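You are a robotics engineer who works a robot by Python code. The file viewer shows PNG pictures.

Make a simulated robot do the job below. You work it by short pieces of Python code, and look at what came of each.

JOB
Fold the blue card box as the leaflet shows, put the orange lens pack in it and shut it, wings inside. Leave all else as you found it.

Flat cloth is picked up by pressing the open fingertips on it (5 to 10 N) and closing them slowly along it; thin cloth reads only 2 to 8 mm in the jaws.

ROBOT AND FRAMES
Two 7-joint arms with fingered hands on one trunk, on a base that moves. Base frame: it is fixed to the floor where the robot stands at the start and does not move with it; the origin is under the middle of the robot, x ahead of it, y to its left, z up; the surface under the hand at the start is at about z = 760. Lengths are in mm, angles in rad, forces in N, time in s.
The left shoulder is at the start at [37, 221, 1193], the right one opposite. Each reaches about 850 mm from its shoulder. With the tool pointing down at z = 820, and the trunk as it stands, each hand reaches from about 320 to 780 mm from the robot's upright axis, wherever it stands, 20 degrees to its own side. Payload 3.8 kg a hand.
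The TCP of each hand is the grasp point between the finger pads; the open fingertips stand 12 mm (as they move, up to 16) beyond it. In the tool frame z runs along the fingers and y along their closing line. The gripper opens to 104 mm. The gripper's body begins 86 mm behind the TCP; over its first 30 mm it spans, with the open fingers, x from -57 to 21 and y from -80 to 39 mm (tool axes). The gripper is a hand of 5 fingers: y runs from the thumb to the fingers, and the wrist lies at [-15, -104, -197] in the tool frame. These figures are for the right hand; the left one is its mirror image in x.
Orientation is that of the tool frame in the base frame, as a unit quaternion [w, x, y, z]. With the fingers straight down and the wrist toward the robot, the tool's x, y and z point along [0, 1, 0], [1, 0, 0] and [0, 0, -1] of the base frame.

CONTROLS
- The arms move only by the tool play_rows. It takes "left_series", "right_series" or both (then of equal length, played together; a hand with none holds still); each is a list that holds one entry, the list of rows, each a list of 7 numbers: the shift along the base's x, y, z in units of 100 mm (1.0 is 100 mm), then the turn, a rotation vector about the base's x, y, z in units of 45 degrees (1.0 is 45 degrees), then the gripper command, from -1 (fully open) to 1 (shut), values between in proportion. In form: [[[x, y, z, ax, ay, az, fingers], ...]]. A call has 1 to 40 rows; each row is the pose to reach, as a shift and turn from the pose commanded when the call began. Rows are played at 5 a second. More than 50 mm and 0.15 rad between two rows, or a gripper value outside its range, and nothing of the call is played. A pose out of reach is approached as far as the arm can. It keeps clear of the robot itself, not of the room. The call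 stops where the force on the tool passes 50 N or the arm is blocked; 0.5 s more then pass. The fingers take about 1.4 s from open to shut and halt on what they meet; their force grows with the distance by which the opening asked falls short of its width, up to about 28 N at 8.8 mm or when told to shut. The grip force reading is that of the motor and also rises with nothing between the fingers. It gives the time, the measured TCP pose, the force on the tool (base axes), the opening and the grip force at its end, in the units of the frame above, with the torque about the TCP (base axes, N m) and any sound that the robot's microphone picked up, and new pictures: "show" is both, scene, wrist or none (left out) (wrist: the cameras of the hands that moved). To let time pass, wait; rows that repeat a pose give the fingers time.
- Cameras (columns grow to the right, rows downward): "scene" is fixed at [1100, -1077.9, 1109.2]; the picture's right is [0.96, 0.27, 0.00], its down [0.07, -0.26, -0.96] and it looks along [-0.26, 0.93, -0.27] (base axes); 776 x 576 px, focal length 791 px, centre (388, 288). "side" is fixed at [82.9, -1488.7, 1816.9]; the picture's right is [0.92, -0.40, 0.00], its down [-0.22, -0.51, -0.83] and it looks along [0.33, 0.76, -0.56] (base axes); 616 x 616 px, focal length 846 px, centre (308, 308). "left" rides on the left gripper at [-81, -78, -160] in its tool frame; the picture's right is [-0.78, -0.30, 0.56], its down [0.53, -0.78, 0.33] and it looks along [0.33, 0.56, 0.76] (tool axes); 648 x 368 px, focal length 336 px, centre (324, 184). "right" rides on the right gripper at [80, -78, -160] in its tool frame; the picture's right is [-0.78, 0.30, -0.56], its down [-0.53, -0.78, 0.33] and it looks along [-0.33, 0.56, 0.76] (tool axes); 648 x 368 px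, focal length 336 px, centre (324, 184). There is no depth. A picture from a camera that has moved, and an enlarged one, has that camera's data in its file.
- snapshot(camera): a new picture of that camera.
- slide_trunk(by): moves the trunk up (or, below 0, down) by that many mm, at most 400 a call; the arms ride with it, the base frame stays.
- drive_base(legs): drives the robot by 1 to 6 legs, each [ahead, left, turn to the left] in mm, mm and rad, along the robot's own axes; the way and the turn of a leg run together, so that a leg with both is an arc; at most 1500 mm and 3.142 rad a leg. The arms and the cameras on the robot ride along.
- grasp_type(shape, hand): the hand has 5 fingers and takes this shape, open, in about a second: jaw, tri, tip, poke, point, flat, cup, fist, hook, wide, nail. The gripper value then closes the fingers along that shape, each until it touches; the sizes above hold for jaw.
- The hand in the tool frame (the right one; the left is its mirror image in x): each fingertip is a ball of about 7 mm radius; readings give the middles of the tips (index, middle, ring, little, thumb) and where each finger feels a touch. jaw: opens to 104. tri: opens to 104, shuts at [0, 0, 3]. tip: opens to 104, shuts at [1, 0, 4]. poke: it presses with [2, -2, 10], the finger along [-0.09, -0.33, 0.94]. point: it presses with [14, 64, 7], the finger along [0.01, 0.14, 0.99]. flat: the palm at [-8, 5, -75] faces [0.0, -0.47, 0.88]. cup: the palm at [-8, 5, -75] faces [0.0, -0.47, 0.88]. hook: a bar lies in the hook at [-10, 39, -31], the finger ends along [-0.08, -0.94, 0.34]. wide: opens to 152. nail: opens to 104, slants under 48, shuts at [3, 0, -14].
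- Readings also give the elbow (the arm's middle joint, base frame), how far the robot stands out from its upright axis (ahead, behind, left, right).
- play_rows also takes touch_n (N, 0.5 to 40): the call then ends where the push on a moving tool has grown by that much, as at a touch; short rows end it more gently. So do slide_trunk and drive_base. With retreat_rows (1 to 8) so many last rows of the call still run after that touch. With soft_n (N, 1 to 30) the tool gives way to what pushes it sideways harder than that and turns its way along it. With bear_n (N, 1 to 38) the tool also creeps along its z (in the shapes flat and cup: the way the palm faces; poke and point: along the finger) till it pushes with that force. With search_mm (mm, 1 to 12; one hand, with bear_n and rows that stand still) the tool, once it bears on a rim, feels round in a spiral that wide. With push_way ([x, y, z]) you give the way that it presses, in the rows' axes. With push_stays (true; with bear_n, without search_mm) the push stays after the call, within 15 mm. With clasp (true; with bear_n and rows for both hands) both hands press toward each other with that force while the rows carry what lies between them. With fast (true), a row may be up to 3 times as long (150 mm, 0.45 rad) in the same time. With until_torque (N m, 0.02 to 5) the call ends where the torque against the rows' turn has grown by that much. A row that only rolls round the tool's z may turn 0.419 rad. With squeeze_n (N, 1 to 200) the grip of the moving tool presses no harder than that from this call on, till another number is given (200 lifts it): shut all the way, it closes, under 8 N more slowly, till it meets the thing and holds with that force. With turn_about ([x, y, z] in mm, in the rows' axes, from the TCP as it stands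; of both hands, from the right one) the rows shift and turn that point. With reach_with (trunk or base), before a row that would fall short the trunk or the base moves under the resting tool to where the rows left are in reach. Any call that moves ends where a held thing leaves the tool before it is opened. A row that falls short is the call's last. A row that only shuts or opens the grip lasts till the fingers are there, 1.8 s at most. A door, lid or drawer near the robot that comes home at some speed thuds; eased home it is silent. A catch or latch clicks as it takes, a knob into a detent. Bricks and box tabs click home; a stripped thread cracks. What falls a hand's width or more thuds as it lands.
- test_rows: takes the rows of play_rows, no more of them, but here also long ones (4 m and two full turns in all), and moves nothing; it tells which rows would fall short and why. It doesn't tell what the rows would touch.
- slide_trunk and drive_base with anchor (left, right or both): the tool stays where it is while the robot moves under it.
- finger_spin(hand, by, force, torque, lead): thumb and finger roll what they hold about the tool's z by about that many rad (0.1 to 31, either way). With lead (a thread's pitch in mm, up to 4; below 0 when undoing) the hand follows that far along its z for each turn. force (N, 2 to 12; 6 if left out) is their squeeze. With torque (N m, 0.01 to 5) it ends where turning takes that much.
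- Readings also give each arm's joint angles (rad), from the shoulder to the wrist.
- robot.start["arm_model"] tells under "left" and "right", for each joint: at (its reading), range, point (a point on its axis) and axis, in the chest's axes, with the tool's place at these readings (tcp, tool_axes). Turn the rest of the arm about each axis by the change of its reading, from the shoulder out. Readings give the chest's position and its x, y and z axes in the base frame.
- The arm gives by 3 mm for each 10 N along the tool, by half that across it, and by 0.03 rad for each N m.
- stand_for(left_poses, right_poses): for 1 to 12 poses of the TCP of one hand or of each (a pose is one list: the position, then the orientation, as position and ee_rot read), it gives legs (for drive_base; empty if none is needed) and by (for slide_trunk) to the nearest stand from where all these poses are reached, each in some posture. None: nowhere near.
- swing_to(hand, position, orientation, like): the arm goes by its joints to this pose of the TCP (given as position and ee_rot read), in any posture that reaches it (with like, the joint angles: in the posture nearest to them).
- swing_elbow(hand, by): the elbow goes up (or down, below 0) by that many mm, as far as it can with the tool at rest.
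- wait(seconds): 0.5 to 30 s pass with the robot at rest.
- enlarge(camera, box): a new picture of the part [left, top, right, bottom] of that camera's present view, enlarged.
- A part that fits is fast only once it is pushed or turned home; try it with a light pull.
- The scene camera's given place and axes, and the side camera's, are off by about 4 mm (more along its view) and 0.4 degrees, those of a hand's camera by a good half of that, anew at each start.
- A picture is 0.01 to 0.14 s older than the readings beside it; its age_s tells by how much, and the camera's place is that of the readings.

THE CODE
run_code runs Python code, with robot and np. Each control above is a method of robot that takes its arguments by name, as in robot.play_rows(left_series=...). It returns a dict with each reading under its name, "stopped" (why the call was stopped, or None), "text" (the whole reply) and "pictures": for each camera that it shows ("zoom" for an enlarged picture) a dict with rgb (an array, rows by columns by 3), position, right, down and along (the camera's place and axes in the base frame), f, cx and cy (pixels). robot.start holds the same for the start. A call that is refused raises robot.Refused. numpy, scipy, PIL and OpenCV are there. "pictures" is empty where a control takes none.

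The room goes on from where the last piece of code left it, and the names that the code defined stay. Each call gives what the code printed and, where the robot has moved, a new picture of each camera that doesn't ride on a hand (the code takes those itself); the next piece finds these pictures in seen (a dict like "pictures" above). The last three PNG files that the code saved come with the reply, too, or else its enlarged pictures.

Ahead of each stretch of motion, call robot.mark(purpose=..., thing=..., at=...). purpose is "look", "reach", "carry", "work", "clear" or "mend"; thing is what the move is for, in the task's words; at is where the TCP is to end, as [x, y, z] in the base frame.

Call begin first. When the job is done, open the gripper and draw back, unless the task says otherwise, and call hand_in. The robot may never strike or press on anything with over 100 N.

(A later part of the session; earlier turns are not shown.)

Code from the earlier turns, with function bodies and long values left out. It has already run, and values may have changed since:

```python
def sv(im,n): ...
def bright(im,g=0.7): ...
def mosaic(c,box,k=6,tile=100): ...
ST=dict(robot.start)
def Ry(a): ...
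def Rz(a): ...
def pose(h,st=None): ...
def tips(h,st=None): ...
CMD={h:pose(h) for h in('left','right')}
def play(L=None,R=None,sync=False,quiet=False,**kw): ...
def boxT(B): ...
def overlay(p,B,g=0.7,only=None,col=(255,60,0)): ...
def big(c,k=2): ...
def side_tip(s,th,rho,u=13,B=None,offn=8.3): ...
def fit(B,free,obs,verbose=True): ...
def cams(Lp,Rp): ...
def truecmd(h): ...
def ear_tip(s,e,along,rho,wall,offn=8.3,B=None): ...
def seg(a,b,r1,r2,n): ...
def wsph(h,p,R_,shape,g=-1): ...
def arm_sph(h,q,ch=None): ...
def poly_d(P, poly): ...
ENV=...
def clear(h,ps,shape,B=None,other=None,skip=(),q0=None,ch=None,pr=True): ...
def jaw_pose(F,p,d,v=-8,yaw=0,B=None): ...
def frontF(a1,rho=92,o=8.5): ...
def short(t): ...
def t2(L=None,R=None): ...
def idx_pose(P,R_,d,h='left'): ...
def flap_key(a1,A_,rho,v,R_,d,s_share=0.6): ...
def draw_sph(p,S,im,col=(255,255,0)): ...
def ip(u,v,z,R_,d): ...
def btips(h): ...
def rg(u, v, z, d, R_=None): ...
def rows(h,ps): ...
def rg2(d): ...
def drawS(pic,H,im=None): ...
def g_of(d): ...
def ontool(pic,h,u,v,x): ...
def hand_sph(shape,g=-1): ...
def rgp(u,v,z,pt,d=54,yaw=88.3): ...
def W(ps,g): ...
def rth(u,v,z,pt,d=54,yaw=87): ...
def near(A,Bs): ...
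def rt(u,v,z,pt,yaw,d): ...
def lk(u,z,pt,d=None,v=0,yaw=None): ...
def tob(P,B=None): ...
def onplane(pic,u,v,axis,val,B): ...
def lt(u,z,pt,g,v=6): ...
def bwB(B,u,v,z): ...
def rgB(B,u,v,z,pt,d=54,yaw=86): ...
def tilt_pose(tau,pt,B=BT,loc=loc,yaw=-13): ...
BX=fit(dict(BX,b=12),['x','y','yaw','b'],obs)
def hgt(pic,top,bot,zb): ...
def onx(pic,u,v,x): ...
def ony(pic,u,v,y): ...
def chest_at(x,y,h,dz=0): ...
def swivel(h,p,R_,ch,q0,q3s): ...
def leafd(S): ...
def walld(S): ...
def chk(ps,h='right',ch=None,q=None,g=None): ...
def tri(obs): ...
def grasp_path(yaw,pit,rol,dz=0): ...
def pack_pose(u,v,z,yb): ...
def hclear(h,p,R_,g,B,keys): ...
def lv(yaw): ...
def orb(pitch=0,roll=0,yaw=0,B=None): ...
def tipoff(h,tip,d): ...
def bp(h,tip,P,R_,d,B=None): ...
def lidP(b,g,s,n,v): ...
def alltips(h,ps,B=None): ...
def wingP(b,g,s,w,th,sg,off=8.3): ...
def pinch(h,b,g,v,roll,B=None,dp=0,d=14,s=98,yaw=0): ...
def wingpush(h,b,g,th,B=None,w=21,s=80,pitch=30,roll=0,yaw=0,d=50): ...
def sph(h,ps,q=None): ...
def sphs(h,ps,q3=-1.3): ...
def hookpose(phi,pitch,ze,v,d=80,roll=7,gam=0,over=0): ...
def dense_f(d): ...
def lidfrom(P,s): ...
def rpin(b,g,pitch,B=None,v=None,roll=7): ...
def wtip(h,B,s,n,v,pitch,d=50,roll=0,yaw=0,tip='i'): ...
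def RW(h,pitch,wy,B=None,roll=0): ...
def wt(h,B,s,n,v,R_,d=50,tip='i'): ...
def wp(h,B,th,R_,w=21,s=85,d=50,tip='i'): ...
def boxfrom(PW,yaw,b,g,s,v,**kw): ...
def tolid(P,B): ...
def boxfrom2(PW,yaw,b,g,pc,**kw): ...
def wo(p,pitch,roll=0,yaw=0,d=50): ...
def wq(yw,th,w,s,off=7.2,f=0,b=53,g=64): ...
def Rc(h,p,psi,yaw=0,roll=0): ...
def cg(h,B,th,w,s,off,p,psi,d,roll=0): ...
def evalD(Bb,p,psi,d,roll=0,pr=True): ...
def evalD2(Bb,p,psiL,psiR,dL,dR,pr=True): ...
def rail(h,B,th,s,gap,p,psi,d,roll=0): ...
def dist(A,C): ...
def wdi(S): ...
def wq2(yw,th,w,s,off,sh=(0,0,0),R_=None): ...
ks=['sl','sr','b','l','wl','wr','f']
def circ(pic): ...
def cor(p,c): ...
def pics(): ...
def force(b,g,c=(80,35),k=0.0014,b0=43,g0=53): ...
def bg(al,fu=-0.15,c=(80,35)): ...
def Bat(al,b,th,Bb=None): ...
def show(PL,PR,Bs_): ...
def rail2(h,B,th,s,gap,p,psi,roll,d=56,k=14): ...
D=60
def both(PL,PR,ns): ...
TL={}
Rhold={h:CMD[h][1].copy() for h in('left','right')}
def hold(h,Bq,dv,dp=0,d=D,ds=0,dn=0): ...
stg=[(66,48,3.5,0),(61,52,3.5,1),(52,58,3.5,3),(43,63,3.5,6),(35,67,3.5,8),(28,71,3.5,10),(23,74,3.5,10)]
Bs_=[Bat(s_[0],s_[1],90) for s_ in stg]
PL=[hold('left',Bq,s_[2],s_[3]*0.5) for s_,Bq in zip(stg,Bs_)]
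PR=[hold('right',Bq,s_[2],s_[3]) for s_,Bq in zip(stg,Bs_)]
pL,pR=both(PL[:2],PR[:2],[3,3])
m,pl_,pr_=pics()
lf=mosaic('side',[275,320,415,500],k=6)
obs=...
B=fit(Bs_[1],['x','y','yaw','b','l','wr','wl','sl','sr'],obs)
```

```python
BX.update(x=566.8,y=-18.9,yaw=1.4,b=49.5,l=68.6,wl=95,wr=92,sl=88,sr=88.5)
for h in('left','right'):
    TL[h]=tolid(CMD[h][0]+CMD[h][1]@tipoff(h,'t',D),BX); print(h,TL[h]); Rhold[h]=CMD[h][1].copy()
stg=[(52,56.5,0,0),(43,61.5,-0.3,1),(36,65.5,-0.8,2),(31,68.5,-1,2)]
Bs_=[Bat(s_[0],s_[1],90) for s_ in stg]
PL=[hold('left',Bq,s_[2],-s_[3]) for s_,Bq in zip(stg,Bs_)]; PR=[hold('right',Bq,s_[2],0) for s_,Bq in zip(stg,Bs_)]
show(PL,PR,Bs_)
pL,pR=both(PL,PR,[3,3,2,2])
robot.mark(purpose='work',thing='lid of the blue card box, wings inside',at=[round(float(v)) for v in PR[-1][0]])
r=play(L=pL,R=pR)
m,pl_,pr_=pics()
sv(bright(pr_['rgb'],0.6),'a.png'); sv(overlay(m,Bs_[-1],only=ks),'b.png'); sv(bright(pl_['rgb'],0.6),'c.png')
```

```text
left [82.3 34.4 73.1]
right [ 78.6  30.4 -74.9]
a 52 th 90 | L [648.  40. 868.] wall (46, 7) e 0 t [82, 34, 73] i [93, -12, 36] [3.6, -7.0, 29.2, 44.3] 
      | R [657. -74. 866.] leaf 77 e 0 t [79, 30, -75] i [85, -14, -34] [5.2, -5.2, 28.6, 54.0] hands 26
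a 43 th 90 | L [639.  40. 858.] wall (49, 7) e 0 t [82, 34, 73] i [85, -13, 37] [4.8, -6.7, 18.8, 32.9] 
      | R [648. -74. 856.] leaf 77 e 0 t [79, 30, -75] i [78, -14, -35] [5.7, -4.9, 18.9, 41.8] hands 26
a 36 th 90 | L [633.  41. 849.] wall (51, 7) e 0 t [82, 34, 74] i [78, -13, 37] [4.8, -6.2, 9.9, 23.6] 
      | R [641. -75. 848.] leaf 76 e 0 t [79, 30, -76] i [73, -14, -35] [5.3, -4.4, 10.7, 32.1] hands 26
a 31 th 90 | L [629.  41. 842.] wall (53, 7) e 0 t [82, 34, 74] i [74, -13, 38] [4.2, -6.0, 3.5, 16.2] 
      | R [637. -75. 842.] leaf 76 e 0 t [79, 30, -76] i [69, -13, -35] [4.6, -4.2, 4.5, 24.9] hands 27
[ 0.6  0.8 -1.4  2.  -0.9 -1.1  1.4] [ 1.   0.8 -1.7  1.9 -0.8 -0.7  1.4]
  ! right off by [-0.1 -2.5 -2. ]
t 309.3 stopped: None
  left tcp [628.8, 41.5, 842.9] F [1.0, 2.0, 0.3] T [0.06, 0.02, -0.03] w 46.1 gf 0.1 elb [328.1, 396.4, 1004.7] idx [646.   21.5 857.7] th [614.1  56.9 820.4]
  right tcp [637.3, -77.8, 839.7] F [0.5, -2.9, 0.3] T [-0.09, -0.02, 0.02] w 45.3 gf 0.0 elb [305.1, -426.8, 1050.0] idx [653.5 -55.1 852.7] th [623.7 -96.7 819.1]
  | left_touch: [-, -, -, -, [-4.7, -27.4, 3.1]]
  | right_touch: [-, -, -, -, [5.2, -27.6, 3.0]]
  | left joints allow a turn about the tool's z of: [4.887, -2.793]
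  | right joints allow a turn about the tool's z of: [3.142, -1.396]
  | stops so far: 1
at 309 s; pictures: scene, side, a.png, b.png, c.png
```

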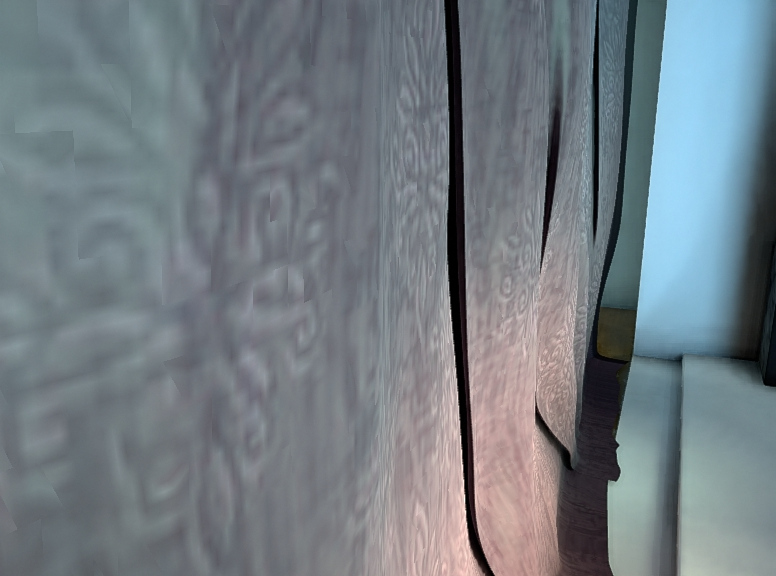

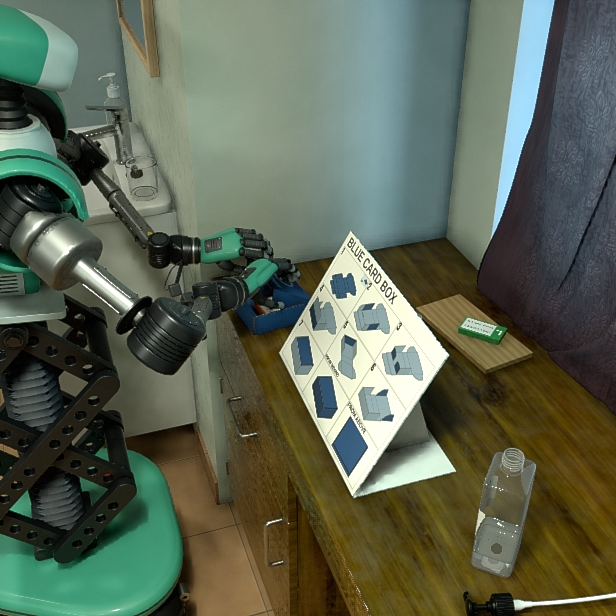

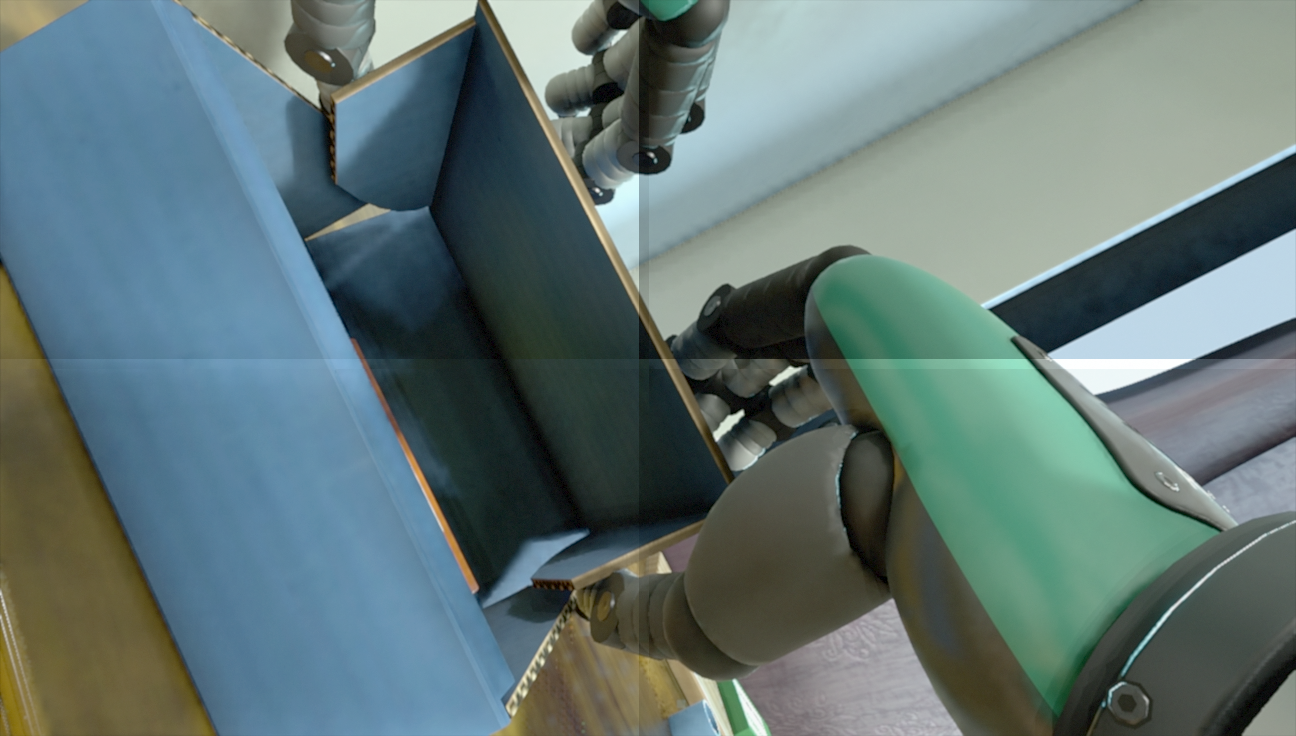

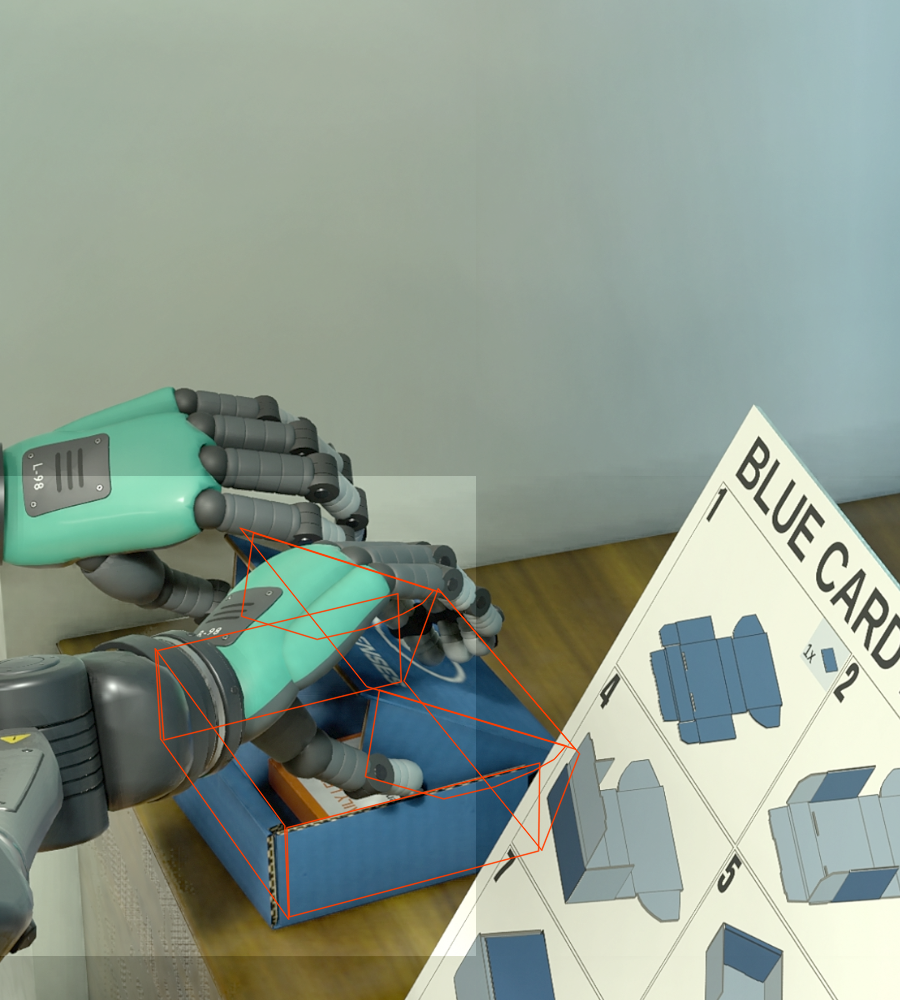

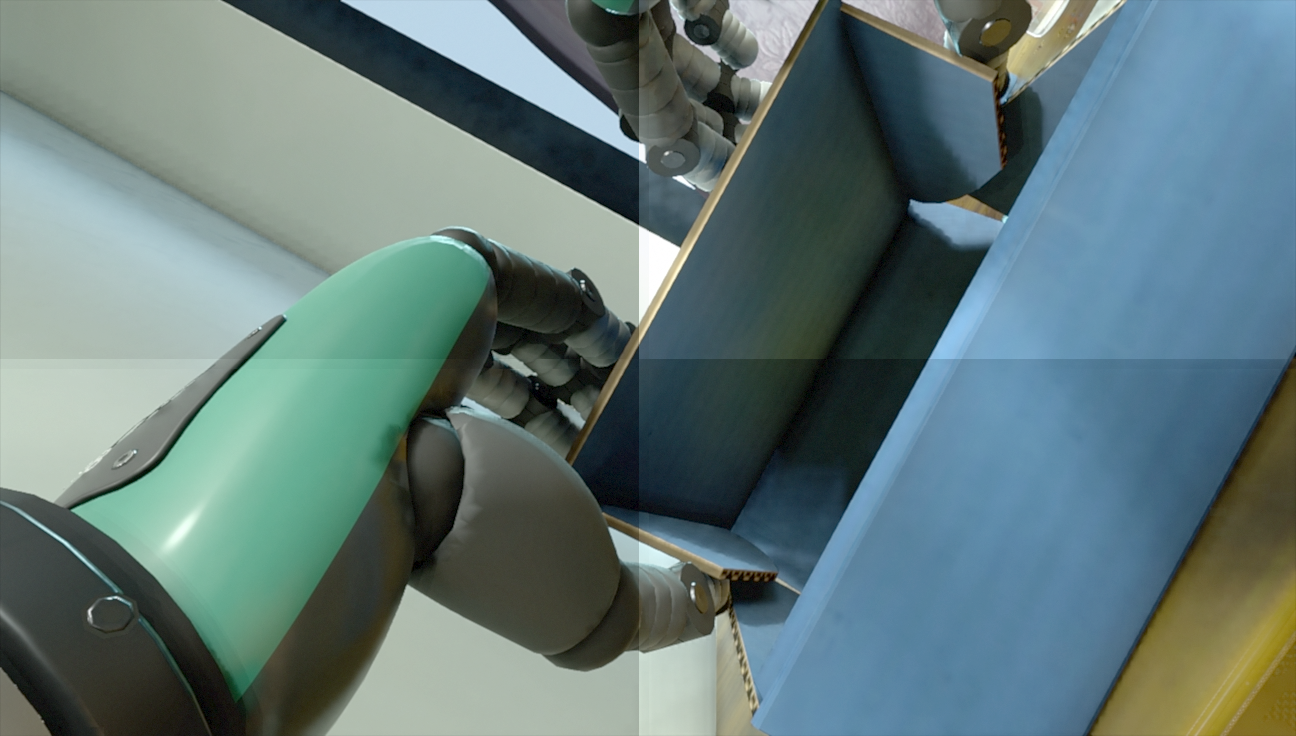

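```python
obs=[(pr_,'wl',5,333,98),(pr_,'wl',4,333,181),(pr_,'wl',6,474,21),(pr_,'b',1,425,207),(pr_,'wr',5,573,585),(pr_,'wr',4,533,584),(pr_,'base',1,303,240),(pr_,'sr',3,510,717),
(pl_,'wr',5,995,74),(pl_,'wr',4,1003,166),(pl_,'wr',6,842,7),(pl_,'b',2,912,200),(pl_,'wl',5,724,574),(pl_,'wl',4,775,577),(pl_,'sl',3,755,718),
(m,'sr',3,274,832),(m,'sr',0,276,927),(m,'l',1,227,535)]
B=fit(Bs_[-1],['x','y','yaw','b','l','wr','wl'],obs)
for h in('left','right'): print(h,[tolid(t,B).tolist() for t in np.array(tips(h,ST))[[0,4]]],[tob(t,B).round(1).tolist() for t in np.array(tips(h,ST))[[0,4]]],(pose(h)[0]-CMD[h][0]).round(1))
sv(overlay(pr_,B,only=ks+['s']),'a.png'); sv(overlay(pl_,B,only=ks+['s']),'c.png'); sv(overlay(m,B,only=ks+['s']),'b.png')
```

```text
{'x': 561.1, 'y': -20.1, 'yaw': 2.2, 'b': 62.2, 'l': 86.5, 'wr': 92.3, 'wl': 94.8} res [-2.1, -1.4, -1.6, -0.8, -0.8, -0.6, -1.2, -2.1, -1.0, -0.0, -1.7, -0.1, -2.8, -0.2, -3.2, 0.0, 0.1, -0.1, 0.6, -0.9, -0.5, 0.4, 1.5, -3.3, -0.2, -1.6, 1.5, -1.9, 1.2, -1.9, 1.3, -0.4, 1.6, -2.9, 4.4, -1.1]
left [[75.5, -15.5, 38.3], [82.2, 32.3, 74.9]] [[86.3, 38.3, 95.7], [55.8, 74.9, 58.4]] [-0.2  0.6  0.9]
right [[68.9, -13.6, -38.5], [78.3, 31.4, -78.9]] [[91.0, -38.5, 90.7], [59.6, -78.9, 57.1]] [-0.1 -2.5 -2. ]
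at 309 s; pictures: a.png, c.png, b.png
```

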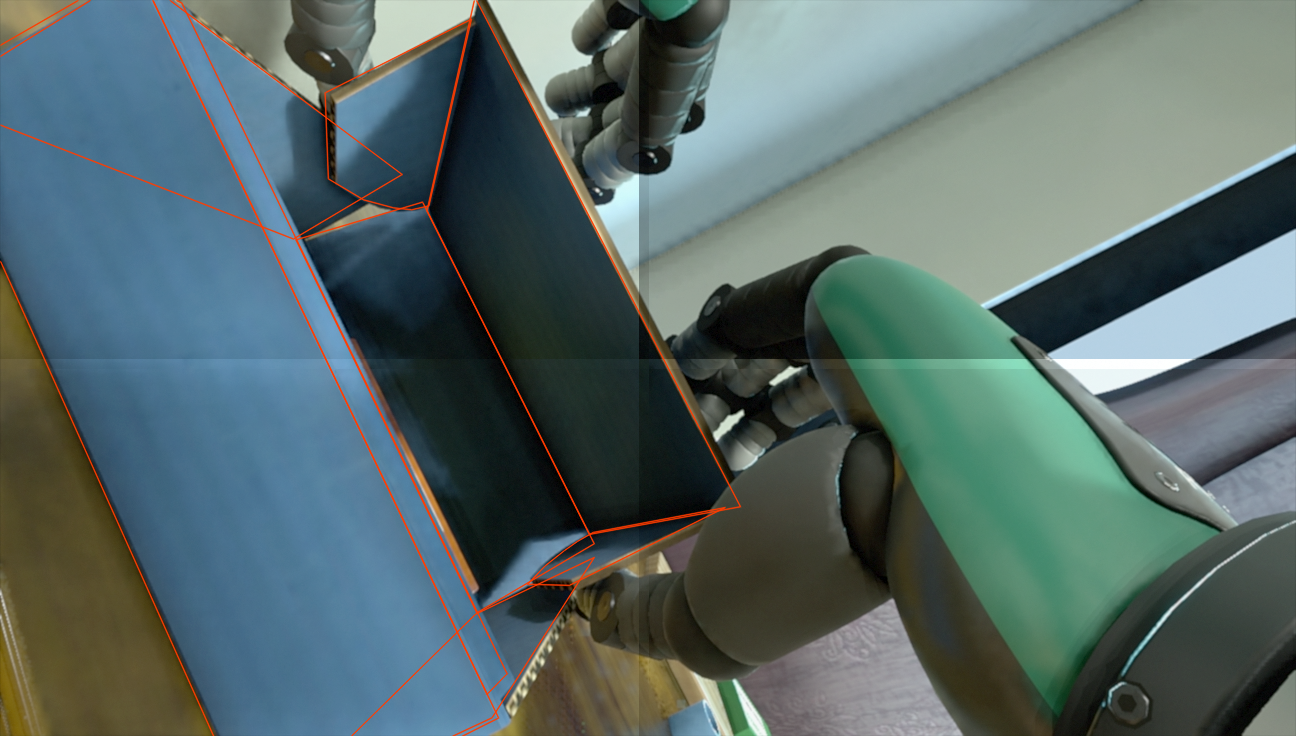

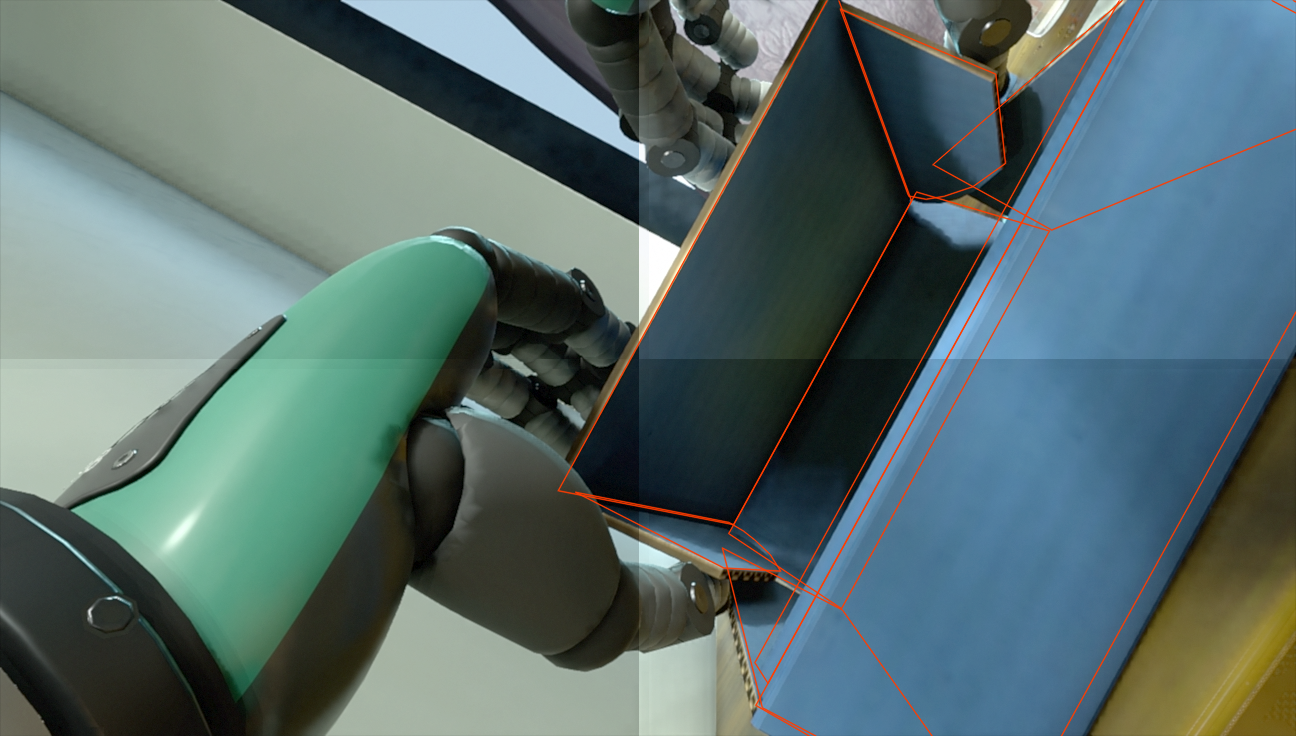

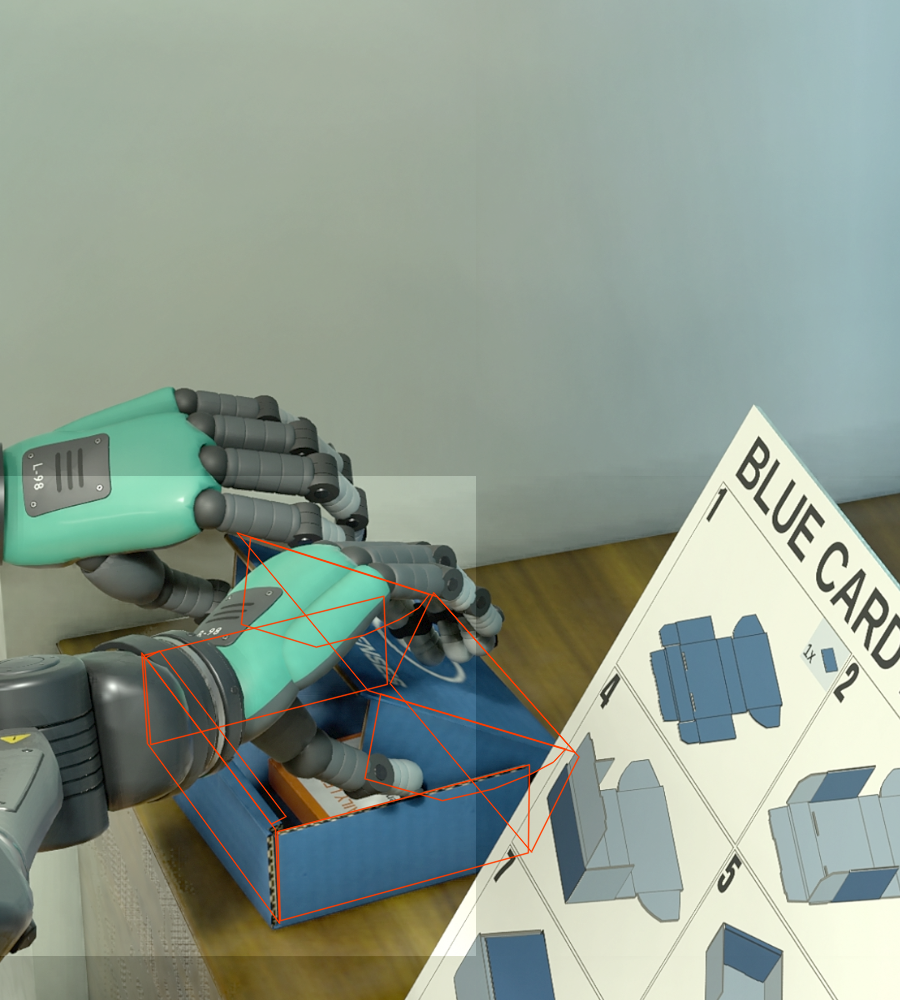

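```python
BX.update(x=561.3,y=-20,yaw=2.0,b=62.5,l=86.3,wl=88,wr=88)
for h in('left','right'): CMD[h]=(pose(h)[0]-np.array([0,1,0])*(1.0 if h=='left' else -1.2),CMD[h][1]); Rhold[h]=CMD[h][1].copy()
IL={h:tolid(CMD[h][0]+CMD[h][1]@tipoff(h,'i',D),BX) for h in('left','right')}; print(IL)
def press(h,Bq,s,n,av,dp=0,d=D):
    sg=1 if h=='left' else -1
    R_=Rz(Bq['yaw'])@Ry(-dp)@Rz(-Bq['yaw'])@Rhold[h]
    return bp(h,'i',lidP(Bq['b'],Bq['l'],s,n,sg*av),R_,d,Bq)
stg=[(31.2,62.5),(30,63),(20,67.5),(10,73),(0,79)]
Bs_=[Bat(s_[0],s_[1],88) for s_ in stg]
PL=[press('left',Bs_[0],IL['left'][0],IL['left'][1]-0.5,53)]+[press('left',Bq,76,-7.6,55,dp) for Bq,dp in zip(Bs_[1:],(0,-1,-2,-3))]
PR=[press('right',Bs_[0],IL['right'][0]+1,IL['right'][1]-1.5,52)]+[press('right',Bq,73,-7.6,54) for Bq in Bs_[1:]]
show(PL,PR,Bs_)
for h,P in(('left',PL),('right',PR)):
    S=sph(h,P[-1])[0]; print(h,'desk',round((poly_d(S[:,:3],ENV['desk'])-S[:,3]).min()),alltips(h,P[-1],Bs_[-1]).round(0).tolist())
```

```text
{'left': array([ 75. , -15.7,  37.2]), 'right': array([ 68.7, -13.2, -36.6])}
a 31 th 88 | L [628.  56. 843.] wall (39, 7) e 0 t [82, 31, 90] i [75, -16, 53] [7.6, 8.8, 9.2, 24.3] 
      | R [638. -92. 841.] leaf 60 e 0 t [80, 29, -92] i [70, -15, -52] [6.1, 11.0, 11.1, 32.4] hands 58
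a 30 th 88 | L [622.  58. 835.] wall (42, 16) e 0 t [84, 39, 92] i [76, -8, 55] [-1.0, 8.1, 6.5, 17.9] 
      | R [630. -94. 836.] leaf 59 e 0 t [84, 36, -94] i [73, -8, -54] [-1.0, 9.1, 9.9, 26.9] hands 62
a 20 th 88 | L [611.  58. 826.] wall (45, 16) e 0 t [93, 37, 92] i [76, -8, 55] [-1.0, 7.8, 5.9, 10.5] 
      | R [620. -95. 827.] leaf 59 e 0 t [91, 34, -94] i [73, -8, -54] [-1.0, 8.5, 8.4, 17.5] hands 61
a 10 th 88 | L [602.  57. 815.] wall (48, 16) e 0 t [102, 33, 92] i [76, -8, 55] [-1.0, 7.2, 6.2, 8.6] 
      | R [611. -95. 816.] leaf 60 e 0 t [98, 30, -94] i [73, -8, -54] [-1.0, 7.7, 8.7, 12.7] hands 61
a 0 th 88 | L [594.  57. 804.] wall (52, 16) e 0 t [109, 27, 92] i [76, -8, 55] [-1.0, 6.2, 6.6, 8.5] 
      | R [604. -95. 805.] leaf 59 e 0 t [104, 25, -94] i [73, -8, -54] [-1.0, 6.6, 9.0, 12.5] hands 61
[ 0.6  0.8 -1.5  2.  -1.  -1.1  1.4] [ 0.9  0.8 -1.7  1.9 -1.  -0.8  1.6]
left desk 16 [[53.0, 55.0, 56.0], [59.0, 69.0, 63.0], [62.0, 83.0, 73.0], [21.0, 92.0, 21.0]]
right desk 18 [[56.0, -54.0, 56.0], [63.0, -68.0, 63.0], [68.0, -81.0, 73.0], [25.0, -94.0, 23.0]]
at 309 s; pictures: none, as the robot has not moved
```

```python
PL=[press('left',Bs_[0],IL['left'][0],IL['left'][1]-0.5,54)]+[press('left',Bq,76,-7.6,57,dp) for Bq,dp in zip(Bs_[1:],(0,-1,-2,-3))]
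pL,pR=both(PL[:4],PR[:4],[4,2,3,3])
robot.mark(purpose='work',thing='lid of the blue card box',at=[round(float(v)) for v in PR[3][0]])
r=play(L=pL,R=pR)
m,pl_,pr_=pics()
sv(overlay(pr_,Bs_[3],only=ks),'a.png'); sv(overlay(m,Bs_[3],only=ks),'b.png'); sv(overlay(pl_,Bs_[3],only=ks),'c.png')
```

```text
t 312.2 stopped: None
  left tcp [604.2, 60.1, 813.9] F [0.6, -1.0, 2.2] T [-0.08, -0.04, -0.02] w 45.5 gf 0.1 elb [310.4, 407.7, 1008.6] idx [622.1  41.2 827.2] th [588.9  75.2 791.7]
  right tcp [611.2, -95.2, 816.8] F [1.0, 0.6, 0.3] T [-0.02, -0.02, 0.02] w 45.5 gf 0.1 elb [284.7, -438.6, 1049.2] idx [627.4 -72.5 829.9] th [ 597.7 -114.   796.1]
  | left_touch: [[-9.3, 25.4, 6.2], -, -, -, -]
  | left joints allow a turn about the tool's z of: [5.061, -2.793]
  | right joints allow a turn about the tool's z of: [3.316, -1.396]
  | stops so far: 1
at 312 s; pictures: scene, side, a.png, b.png, c.png
```

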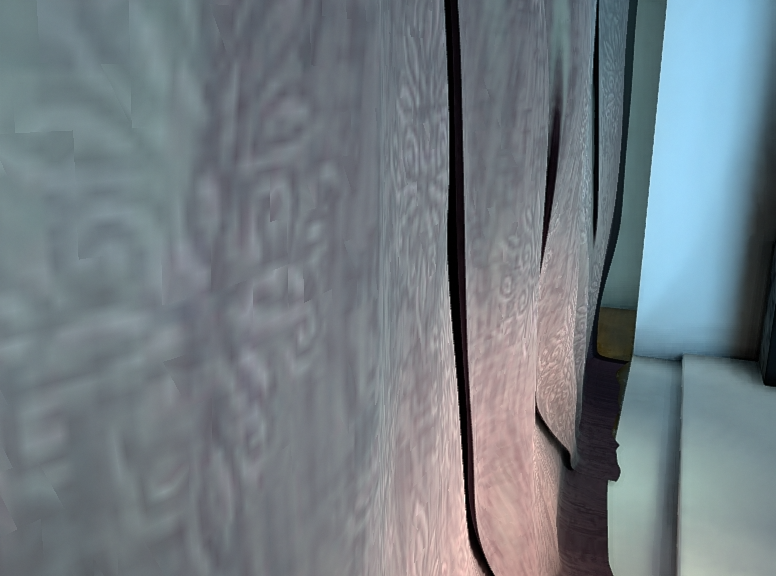

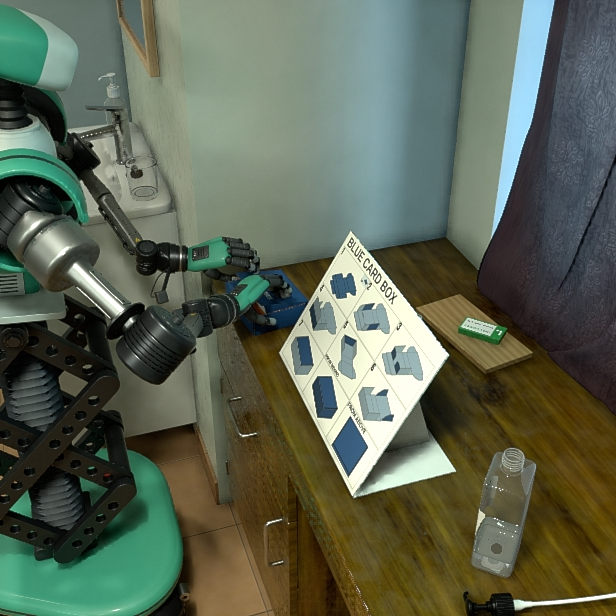

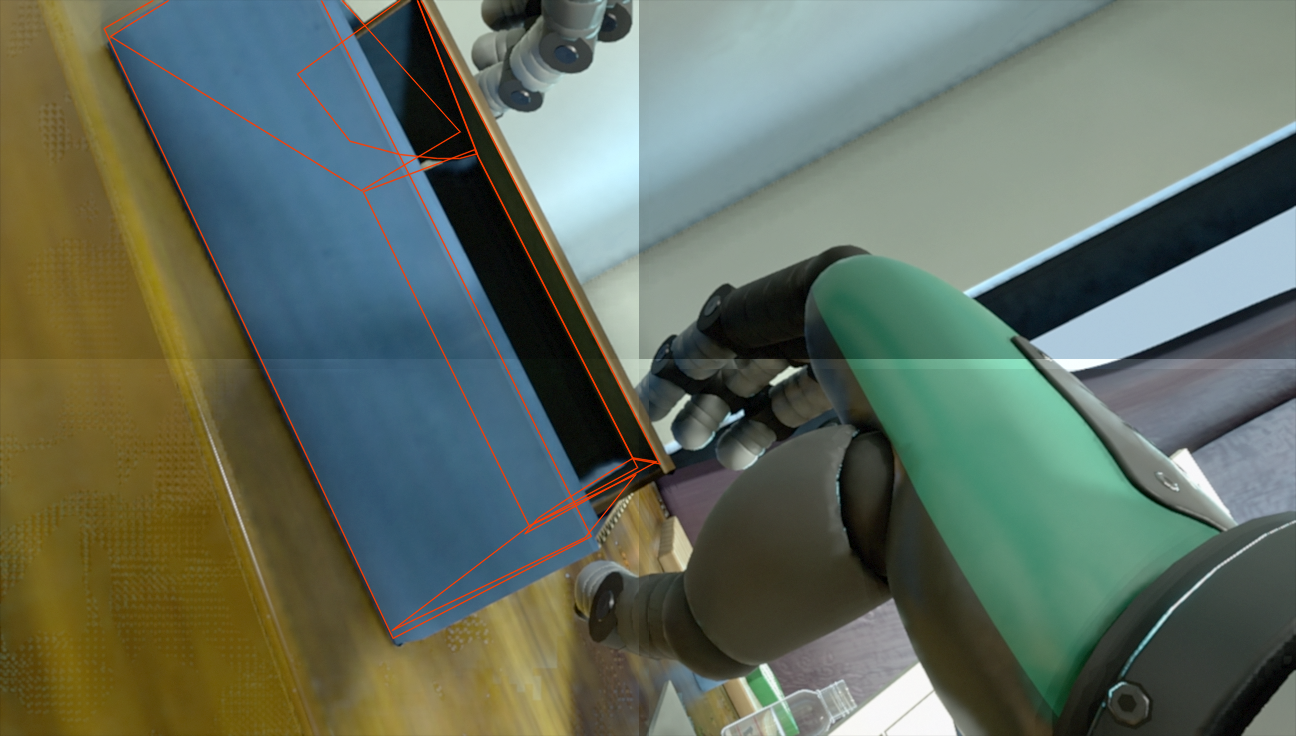

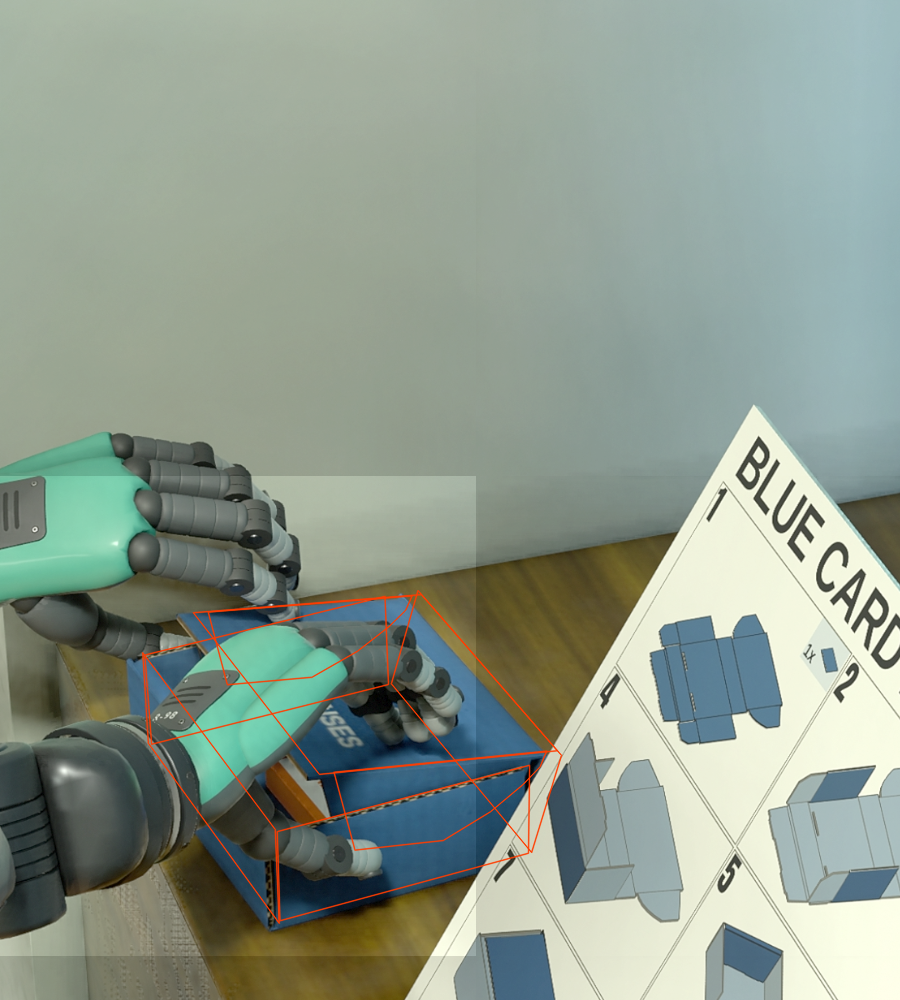

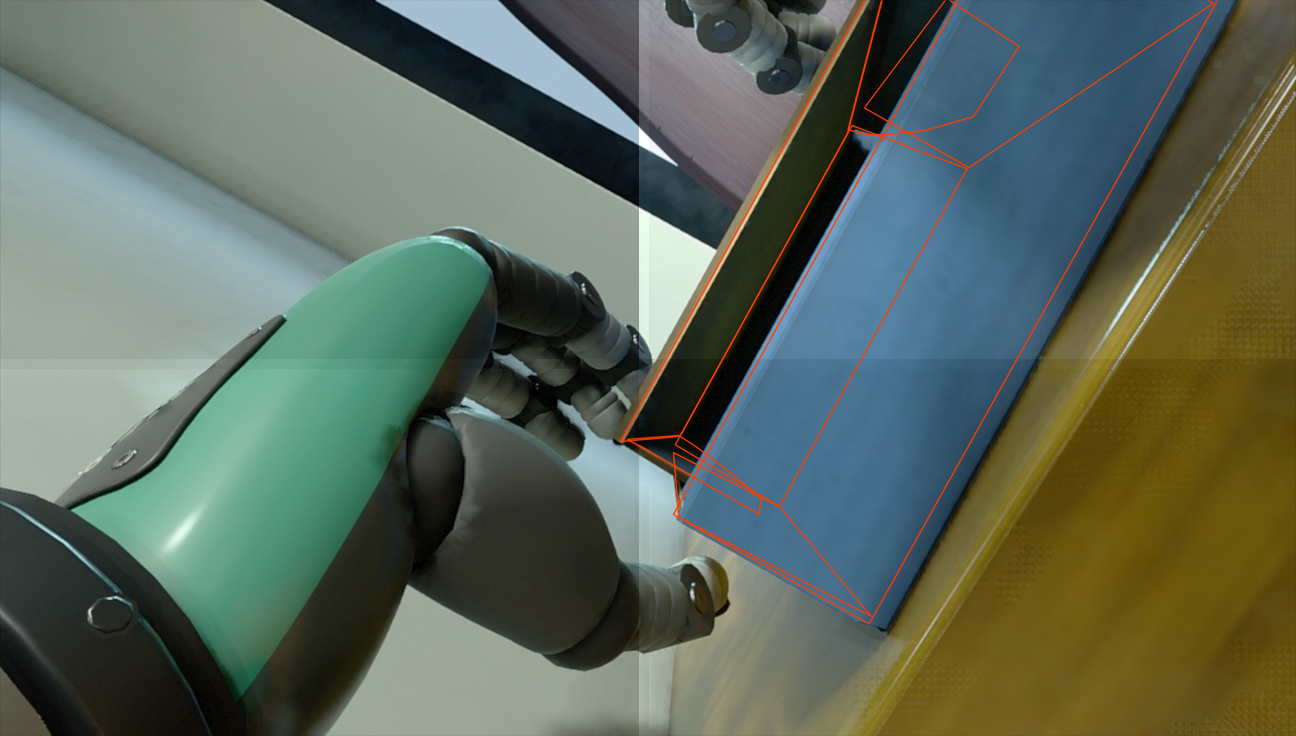

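```python
obs=[(pr_,'l',2,668,469),(pr_,'f',3,398,643),(pr_,'f',0,107,50),(pr_,'f',2,598,548),
(pl_,'l',1,619,440),(pl_,'f',0,885,629),(pl_,'f',1,677,519),
(m,'sr',0,274,929),(m,'l',1,178,615),(m,'l',2,308,777),(m,'b',1,403,594),(m,'sr',2,530,764),(m,'f',1,127,662)]
B=fit(Bs_[3],['x','y','yaw','b','l'],obs)
for h in('left','right'): print(h,[tolid(t,B).tolist() for t in np.array(tips(h,ST))[[0,4]]],[tob(t,B).round(1).tolist() for t in np.array(tips(h,ST))[[0,4]]],(pose(h)[0]-CMD[h][0]).round(1))
z=mosaic('side',[220,260,320,345],k=10); z=cor(z,'side'); sv(np.hstack([bright(z['rgb'],0.6),overlay(z,B,0.6,only=['l','b','sr','s','f'])]),'a.png')
print(lidP(B['b'],B['l'],113,0,0))
```

```text
{'x': 558.6, 'y': -22.6, 'yaw': 2.9, 'b': 77.7, 'l': 92.2} res [-0.2, 0.6, -0.8, 1.7, -3.3, -5.0, -0.7, 0.0, -0.2, -1.4, -1.0, -1.8, 0.4, -2.4, 1.8, -2.1, 0.1, 0.5, 0.3, 0.1, -0.4, -0.7, -1.6, 1.0, 4.0, -2.3]
left [[65.9, -5.9, 60.5], [90.6, 34.6, 96.1]] [[66.6, 60.5, 65.2], [35.2, 96.1, 29.7]] [ 2.4  0.7 -1.3]
right [[66.8, -8.4, -53.3], [92.1, 30.4, -93.3]] [[66.2, -53.3, 67.9], [34.4, -93.3, 34.1]] [ 0.3 -0.3  0.5]
[19.2  0.  67.7]
at 312 s; pictures: a.png
```

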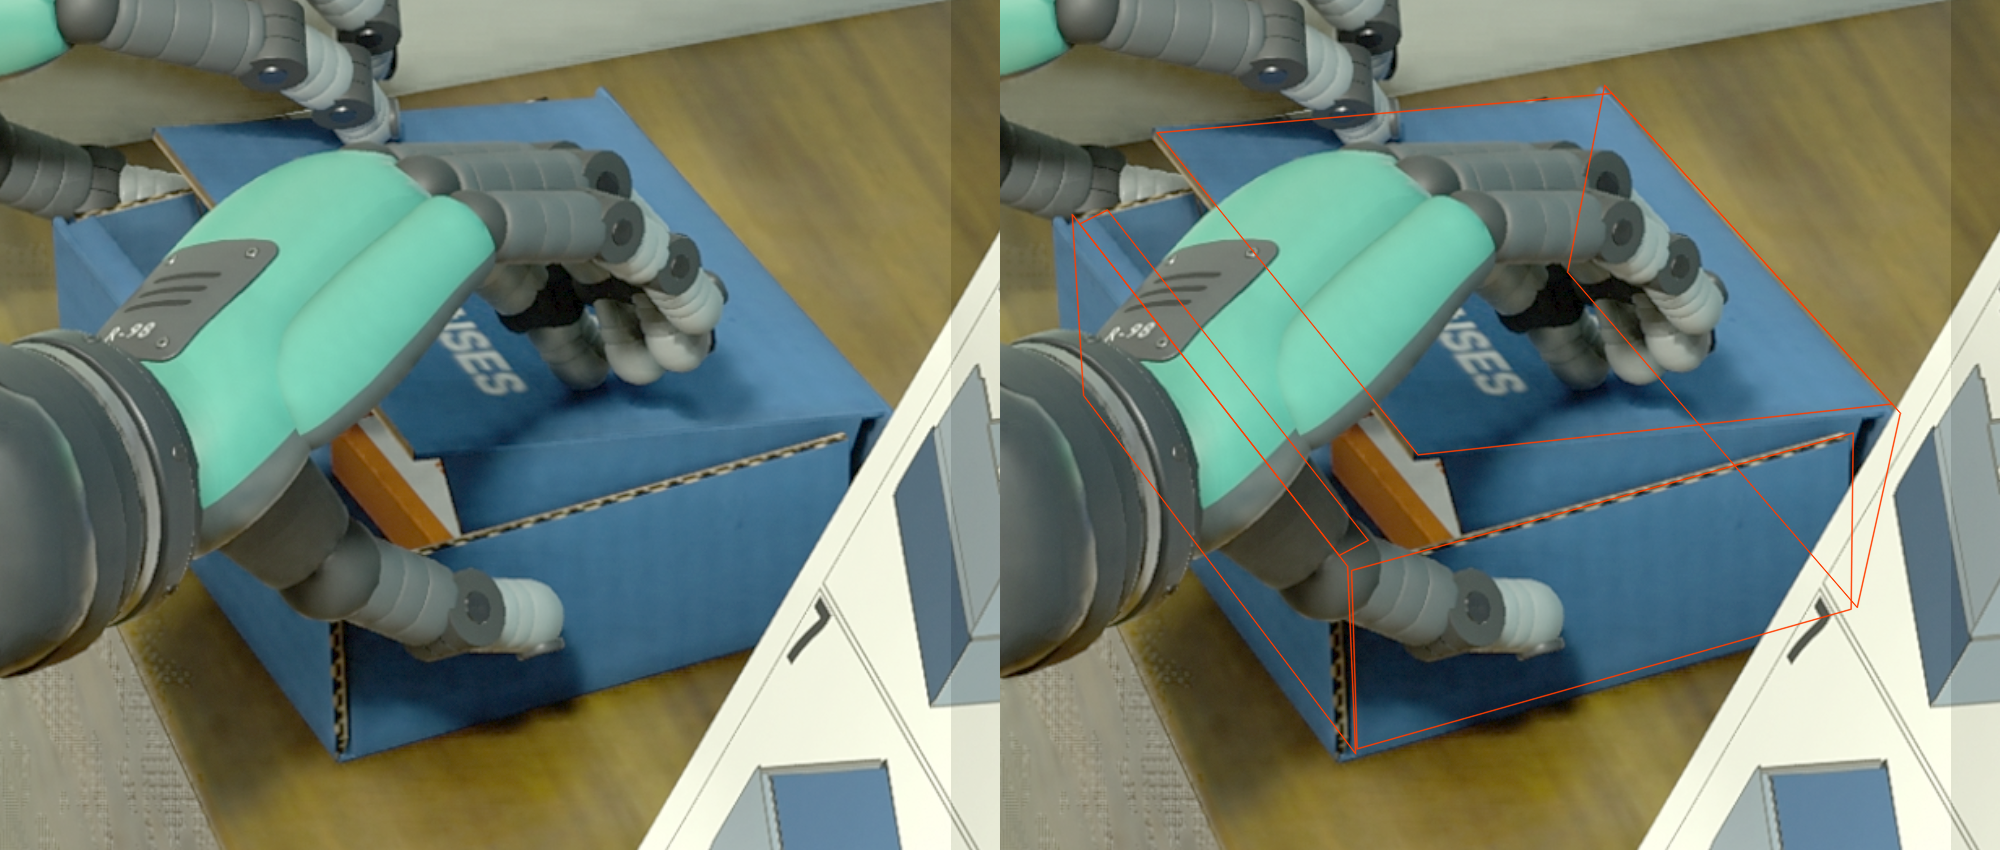

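```python
BX.update(x=558.8,y=-22,yaw=2.7,b=77.7,l=92.2)
for h in('left','right'): Rhold[h]=CMD[h][1].copy()
IL={h:tolid(CMD[h][0]+CMD[h][1]@tipoff(h,'i',D),BX) for h in('left','right')}; print(IL)
stg=[(5,82.5),(0,87)]
Bs_=[Bat(s_[0],s_[1],88) for s_ in stg]
PL=[press('left',Bq,IL['left'][0],IL['left'][1],IL['left'][2]) for Bq in Bs_]
PR=[press('right',Bq,IL['right'][0],IL['right'][1]+dn,-IL['right'][2]) for Bq,dn in zip(Bs_,(1.5,2))]
show(PL,PR,Bs_)
pL,pR=both(PL,PR,[3,3])
robot.mark(purpose='work',thing='lid of the blue card box',at=[round(float(v)) for v in PR[-1][0]])
r=play(L=pL,R=pR)
pl_=cor(big('left',2),'left'); pr_=cor(big('right',2),'right')
z=cor(mosaic('side',[220,260,320,345],k=10),'side'); sv(np.hstack([bright(z['rgb'],0.6),overlay(z,Bs_[-1],0.6,only=['l','b','sr','s','f'])]),'a.png')
sv(bright(pr_['rgb'],0.6),'b.png'); sv(bright(pl_['rgb'],0.6),'c.png')
```

```text
{'left': array([68.8, -7.7, 58.1]), 'right': array([ 67.1,  -7.5, -52.9])}
a 5 th 88 | L [596.  59. 810.] wall (50, 16) e 0 t [97, 30, 95] i [69, -8, 58] [-0.9, 6.8, 9.9, 12.7] 
      | R [605. -95. 810.] leaf 60 e 0 t [96, 29, -93] i [67, -6, -53] [-2.6, 5.9, 7.4, 10.8] hands 63
a 0 th 88 | L [591.  59. 804.] wall (52, 16) e 0 t [100, 28, 95] i [69, -8, 58] [-0.9, 6.3, 9.0, 12.2] 
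      | R [601. -95. 804.] leaf 60 e 0 t [99, 27, -93] i [67, -6, -53] [-3.1, 4.9, 7.5, 10.5] hands 63
[ 0.6  0.9 -1.5  2.  -1.  -1.1  1.5] [ 0.9  0.8 -1.7  1.9 -1.  -0.8  1.6]
t 314.6 stopped: None
  left tcp [592.9, 59.4, 802.7] F [-0.3, 0.4, 2.2] T [-0.04, -0.07, -0.02] w 44.6 gf 0.0 elb [308.0, 401.5, 1002.1] idx [611.3  39.7 816.5] th [577.6  74.5 780.5]
  right tcp [601.1, -95.6, 803.5] F [0.1, 0.3, -0.3] T [0.06, -0.03, 0.01] w 45.7 gf 0.1 elb [279.0, -439.3, 1040.0] idx [617.3 -72.9 816.6] th [ 587.6 -114.4  782.8]
  | left_touch: [[-8.5, 27.2, 7.4], -, -, -, -]
  | right_touch: [[8.6, 25.7, 7.4], -, -, -, -]
  | left joints allow a turn about the tool's z of: [5.061, -2.793]
  | right joints allow a turn about the tool's z of: [3.316, -1.396]
  | stops so far: 1
at 315 s; pictures: scene, side, a.png, b.png, c.png
```

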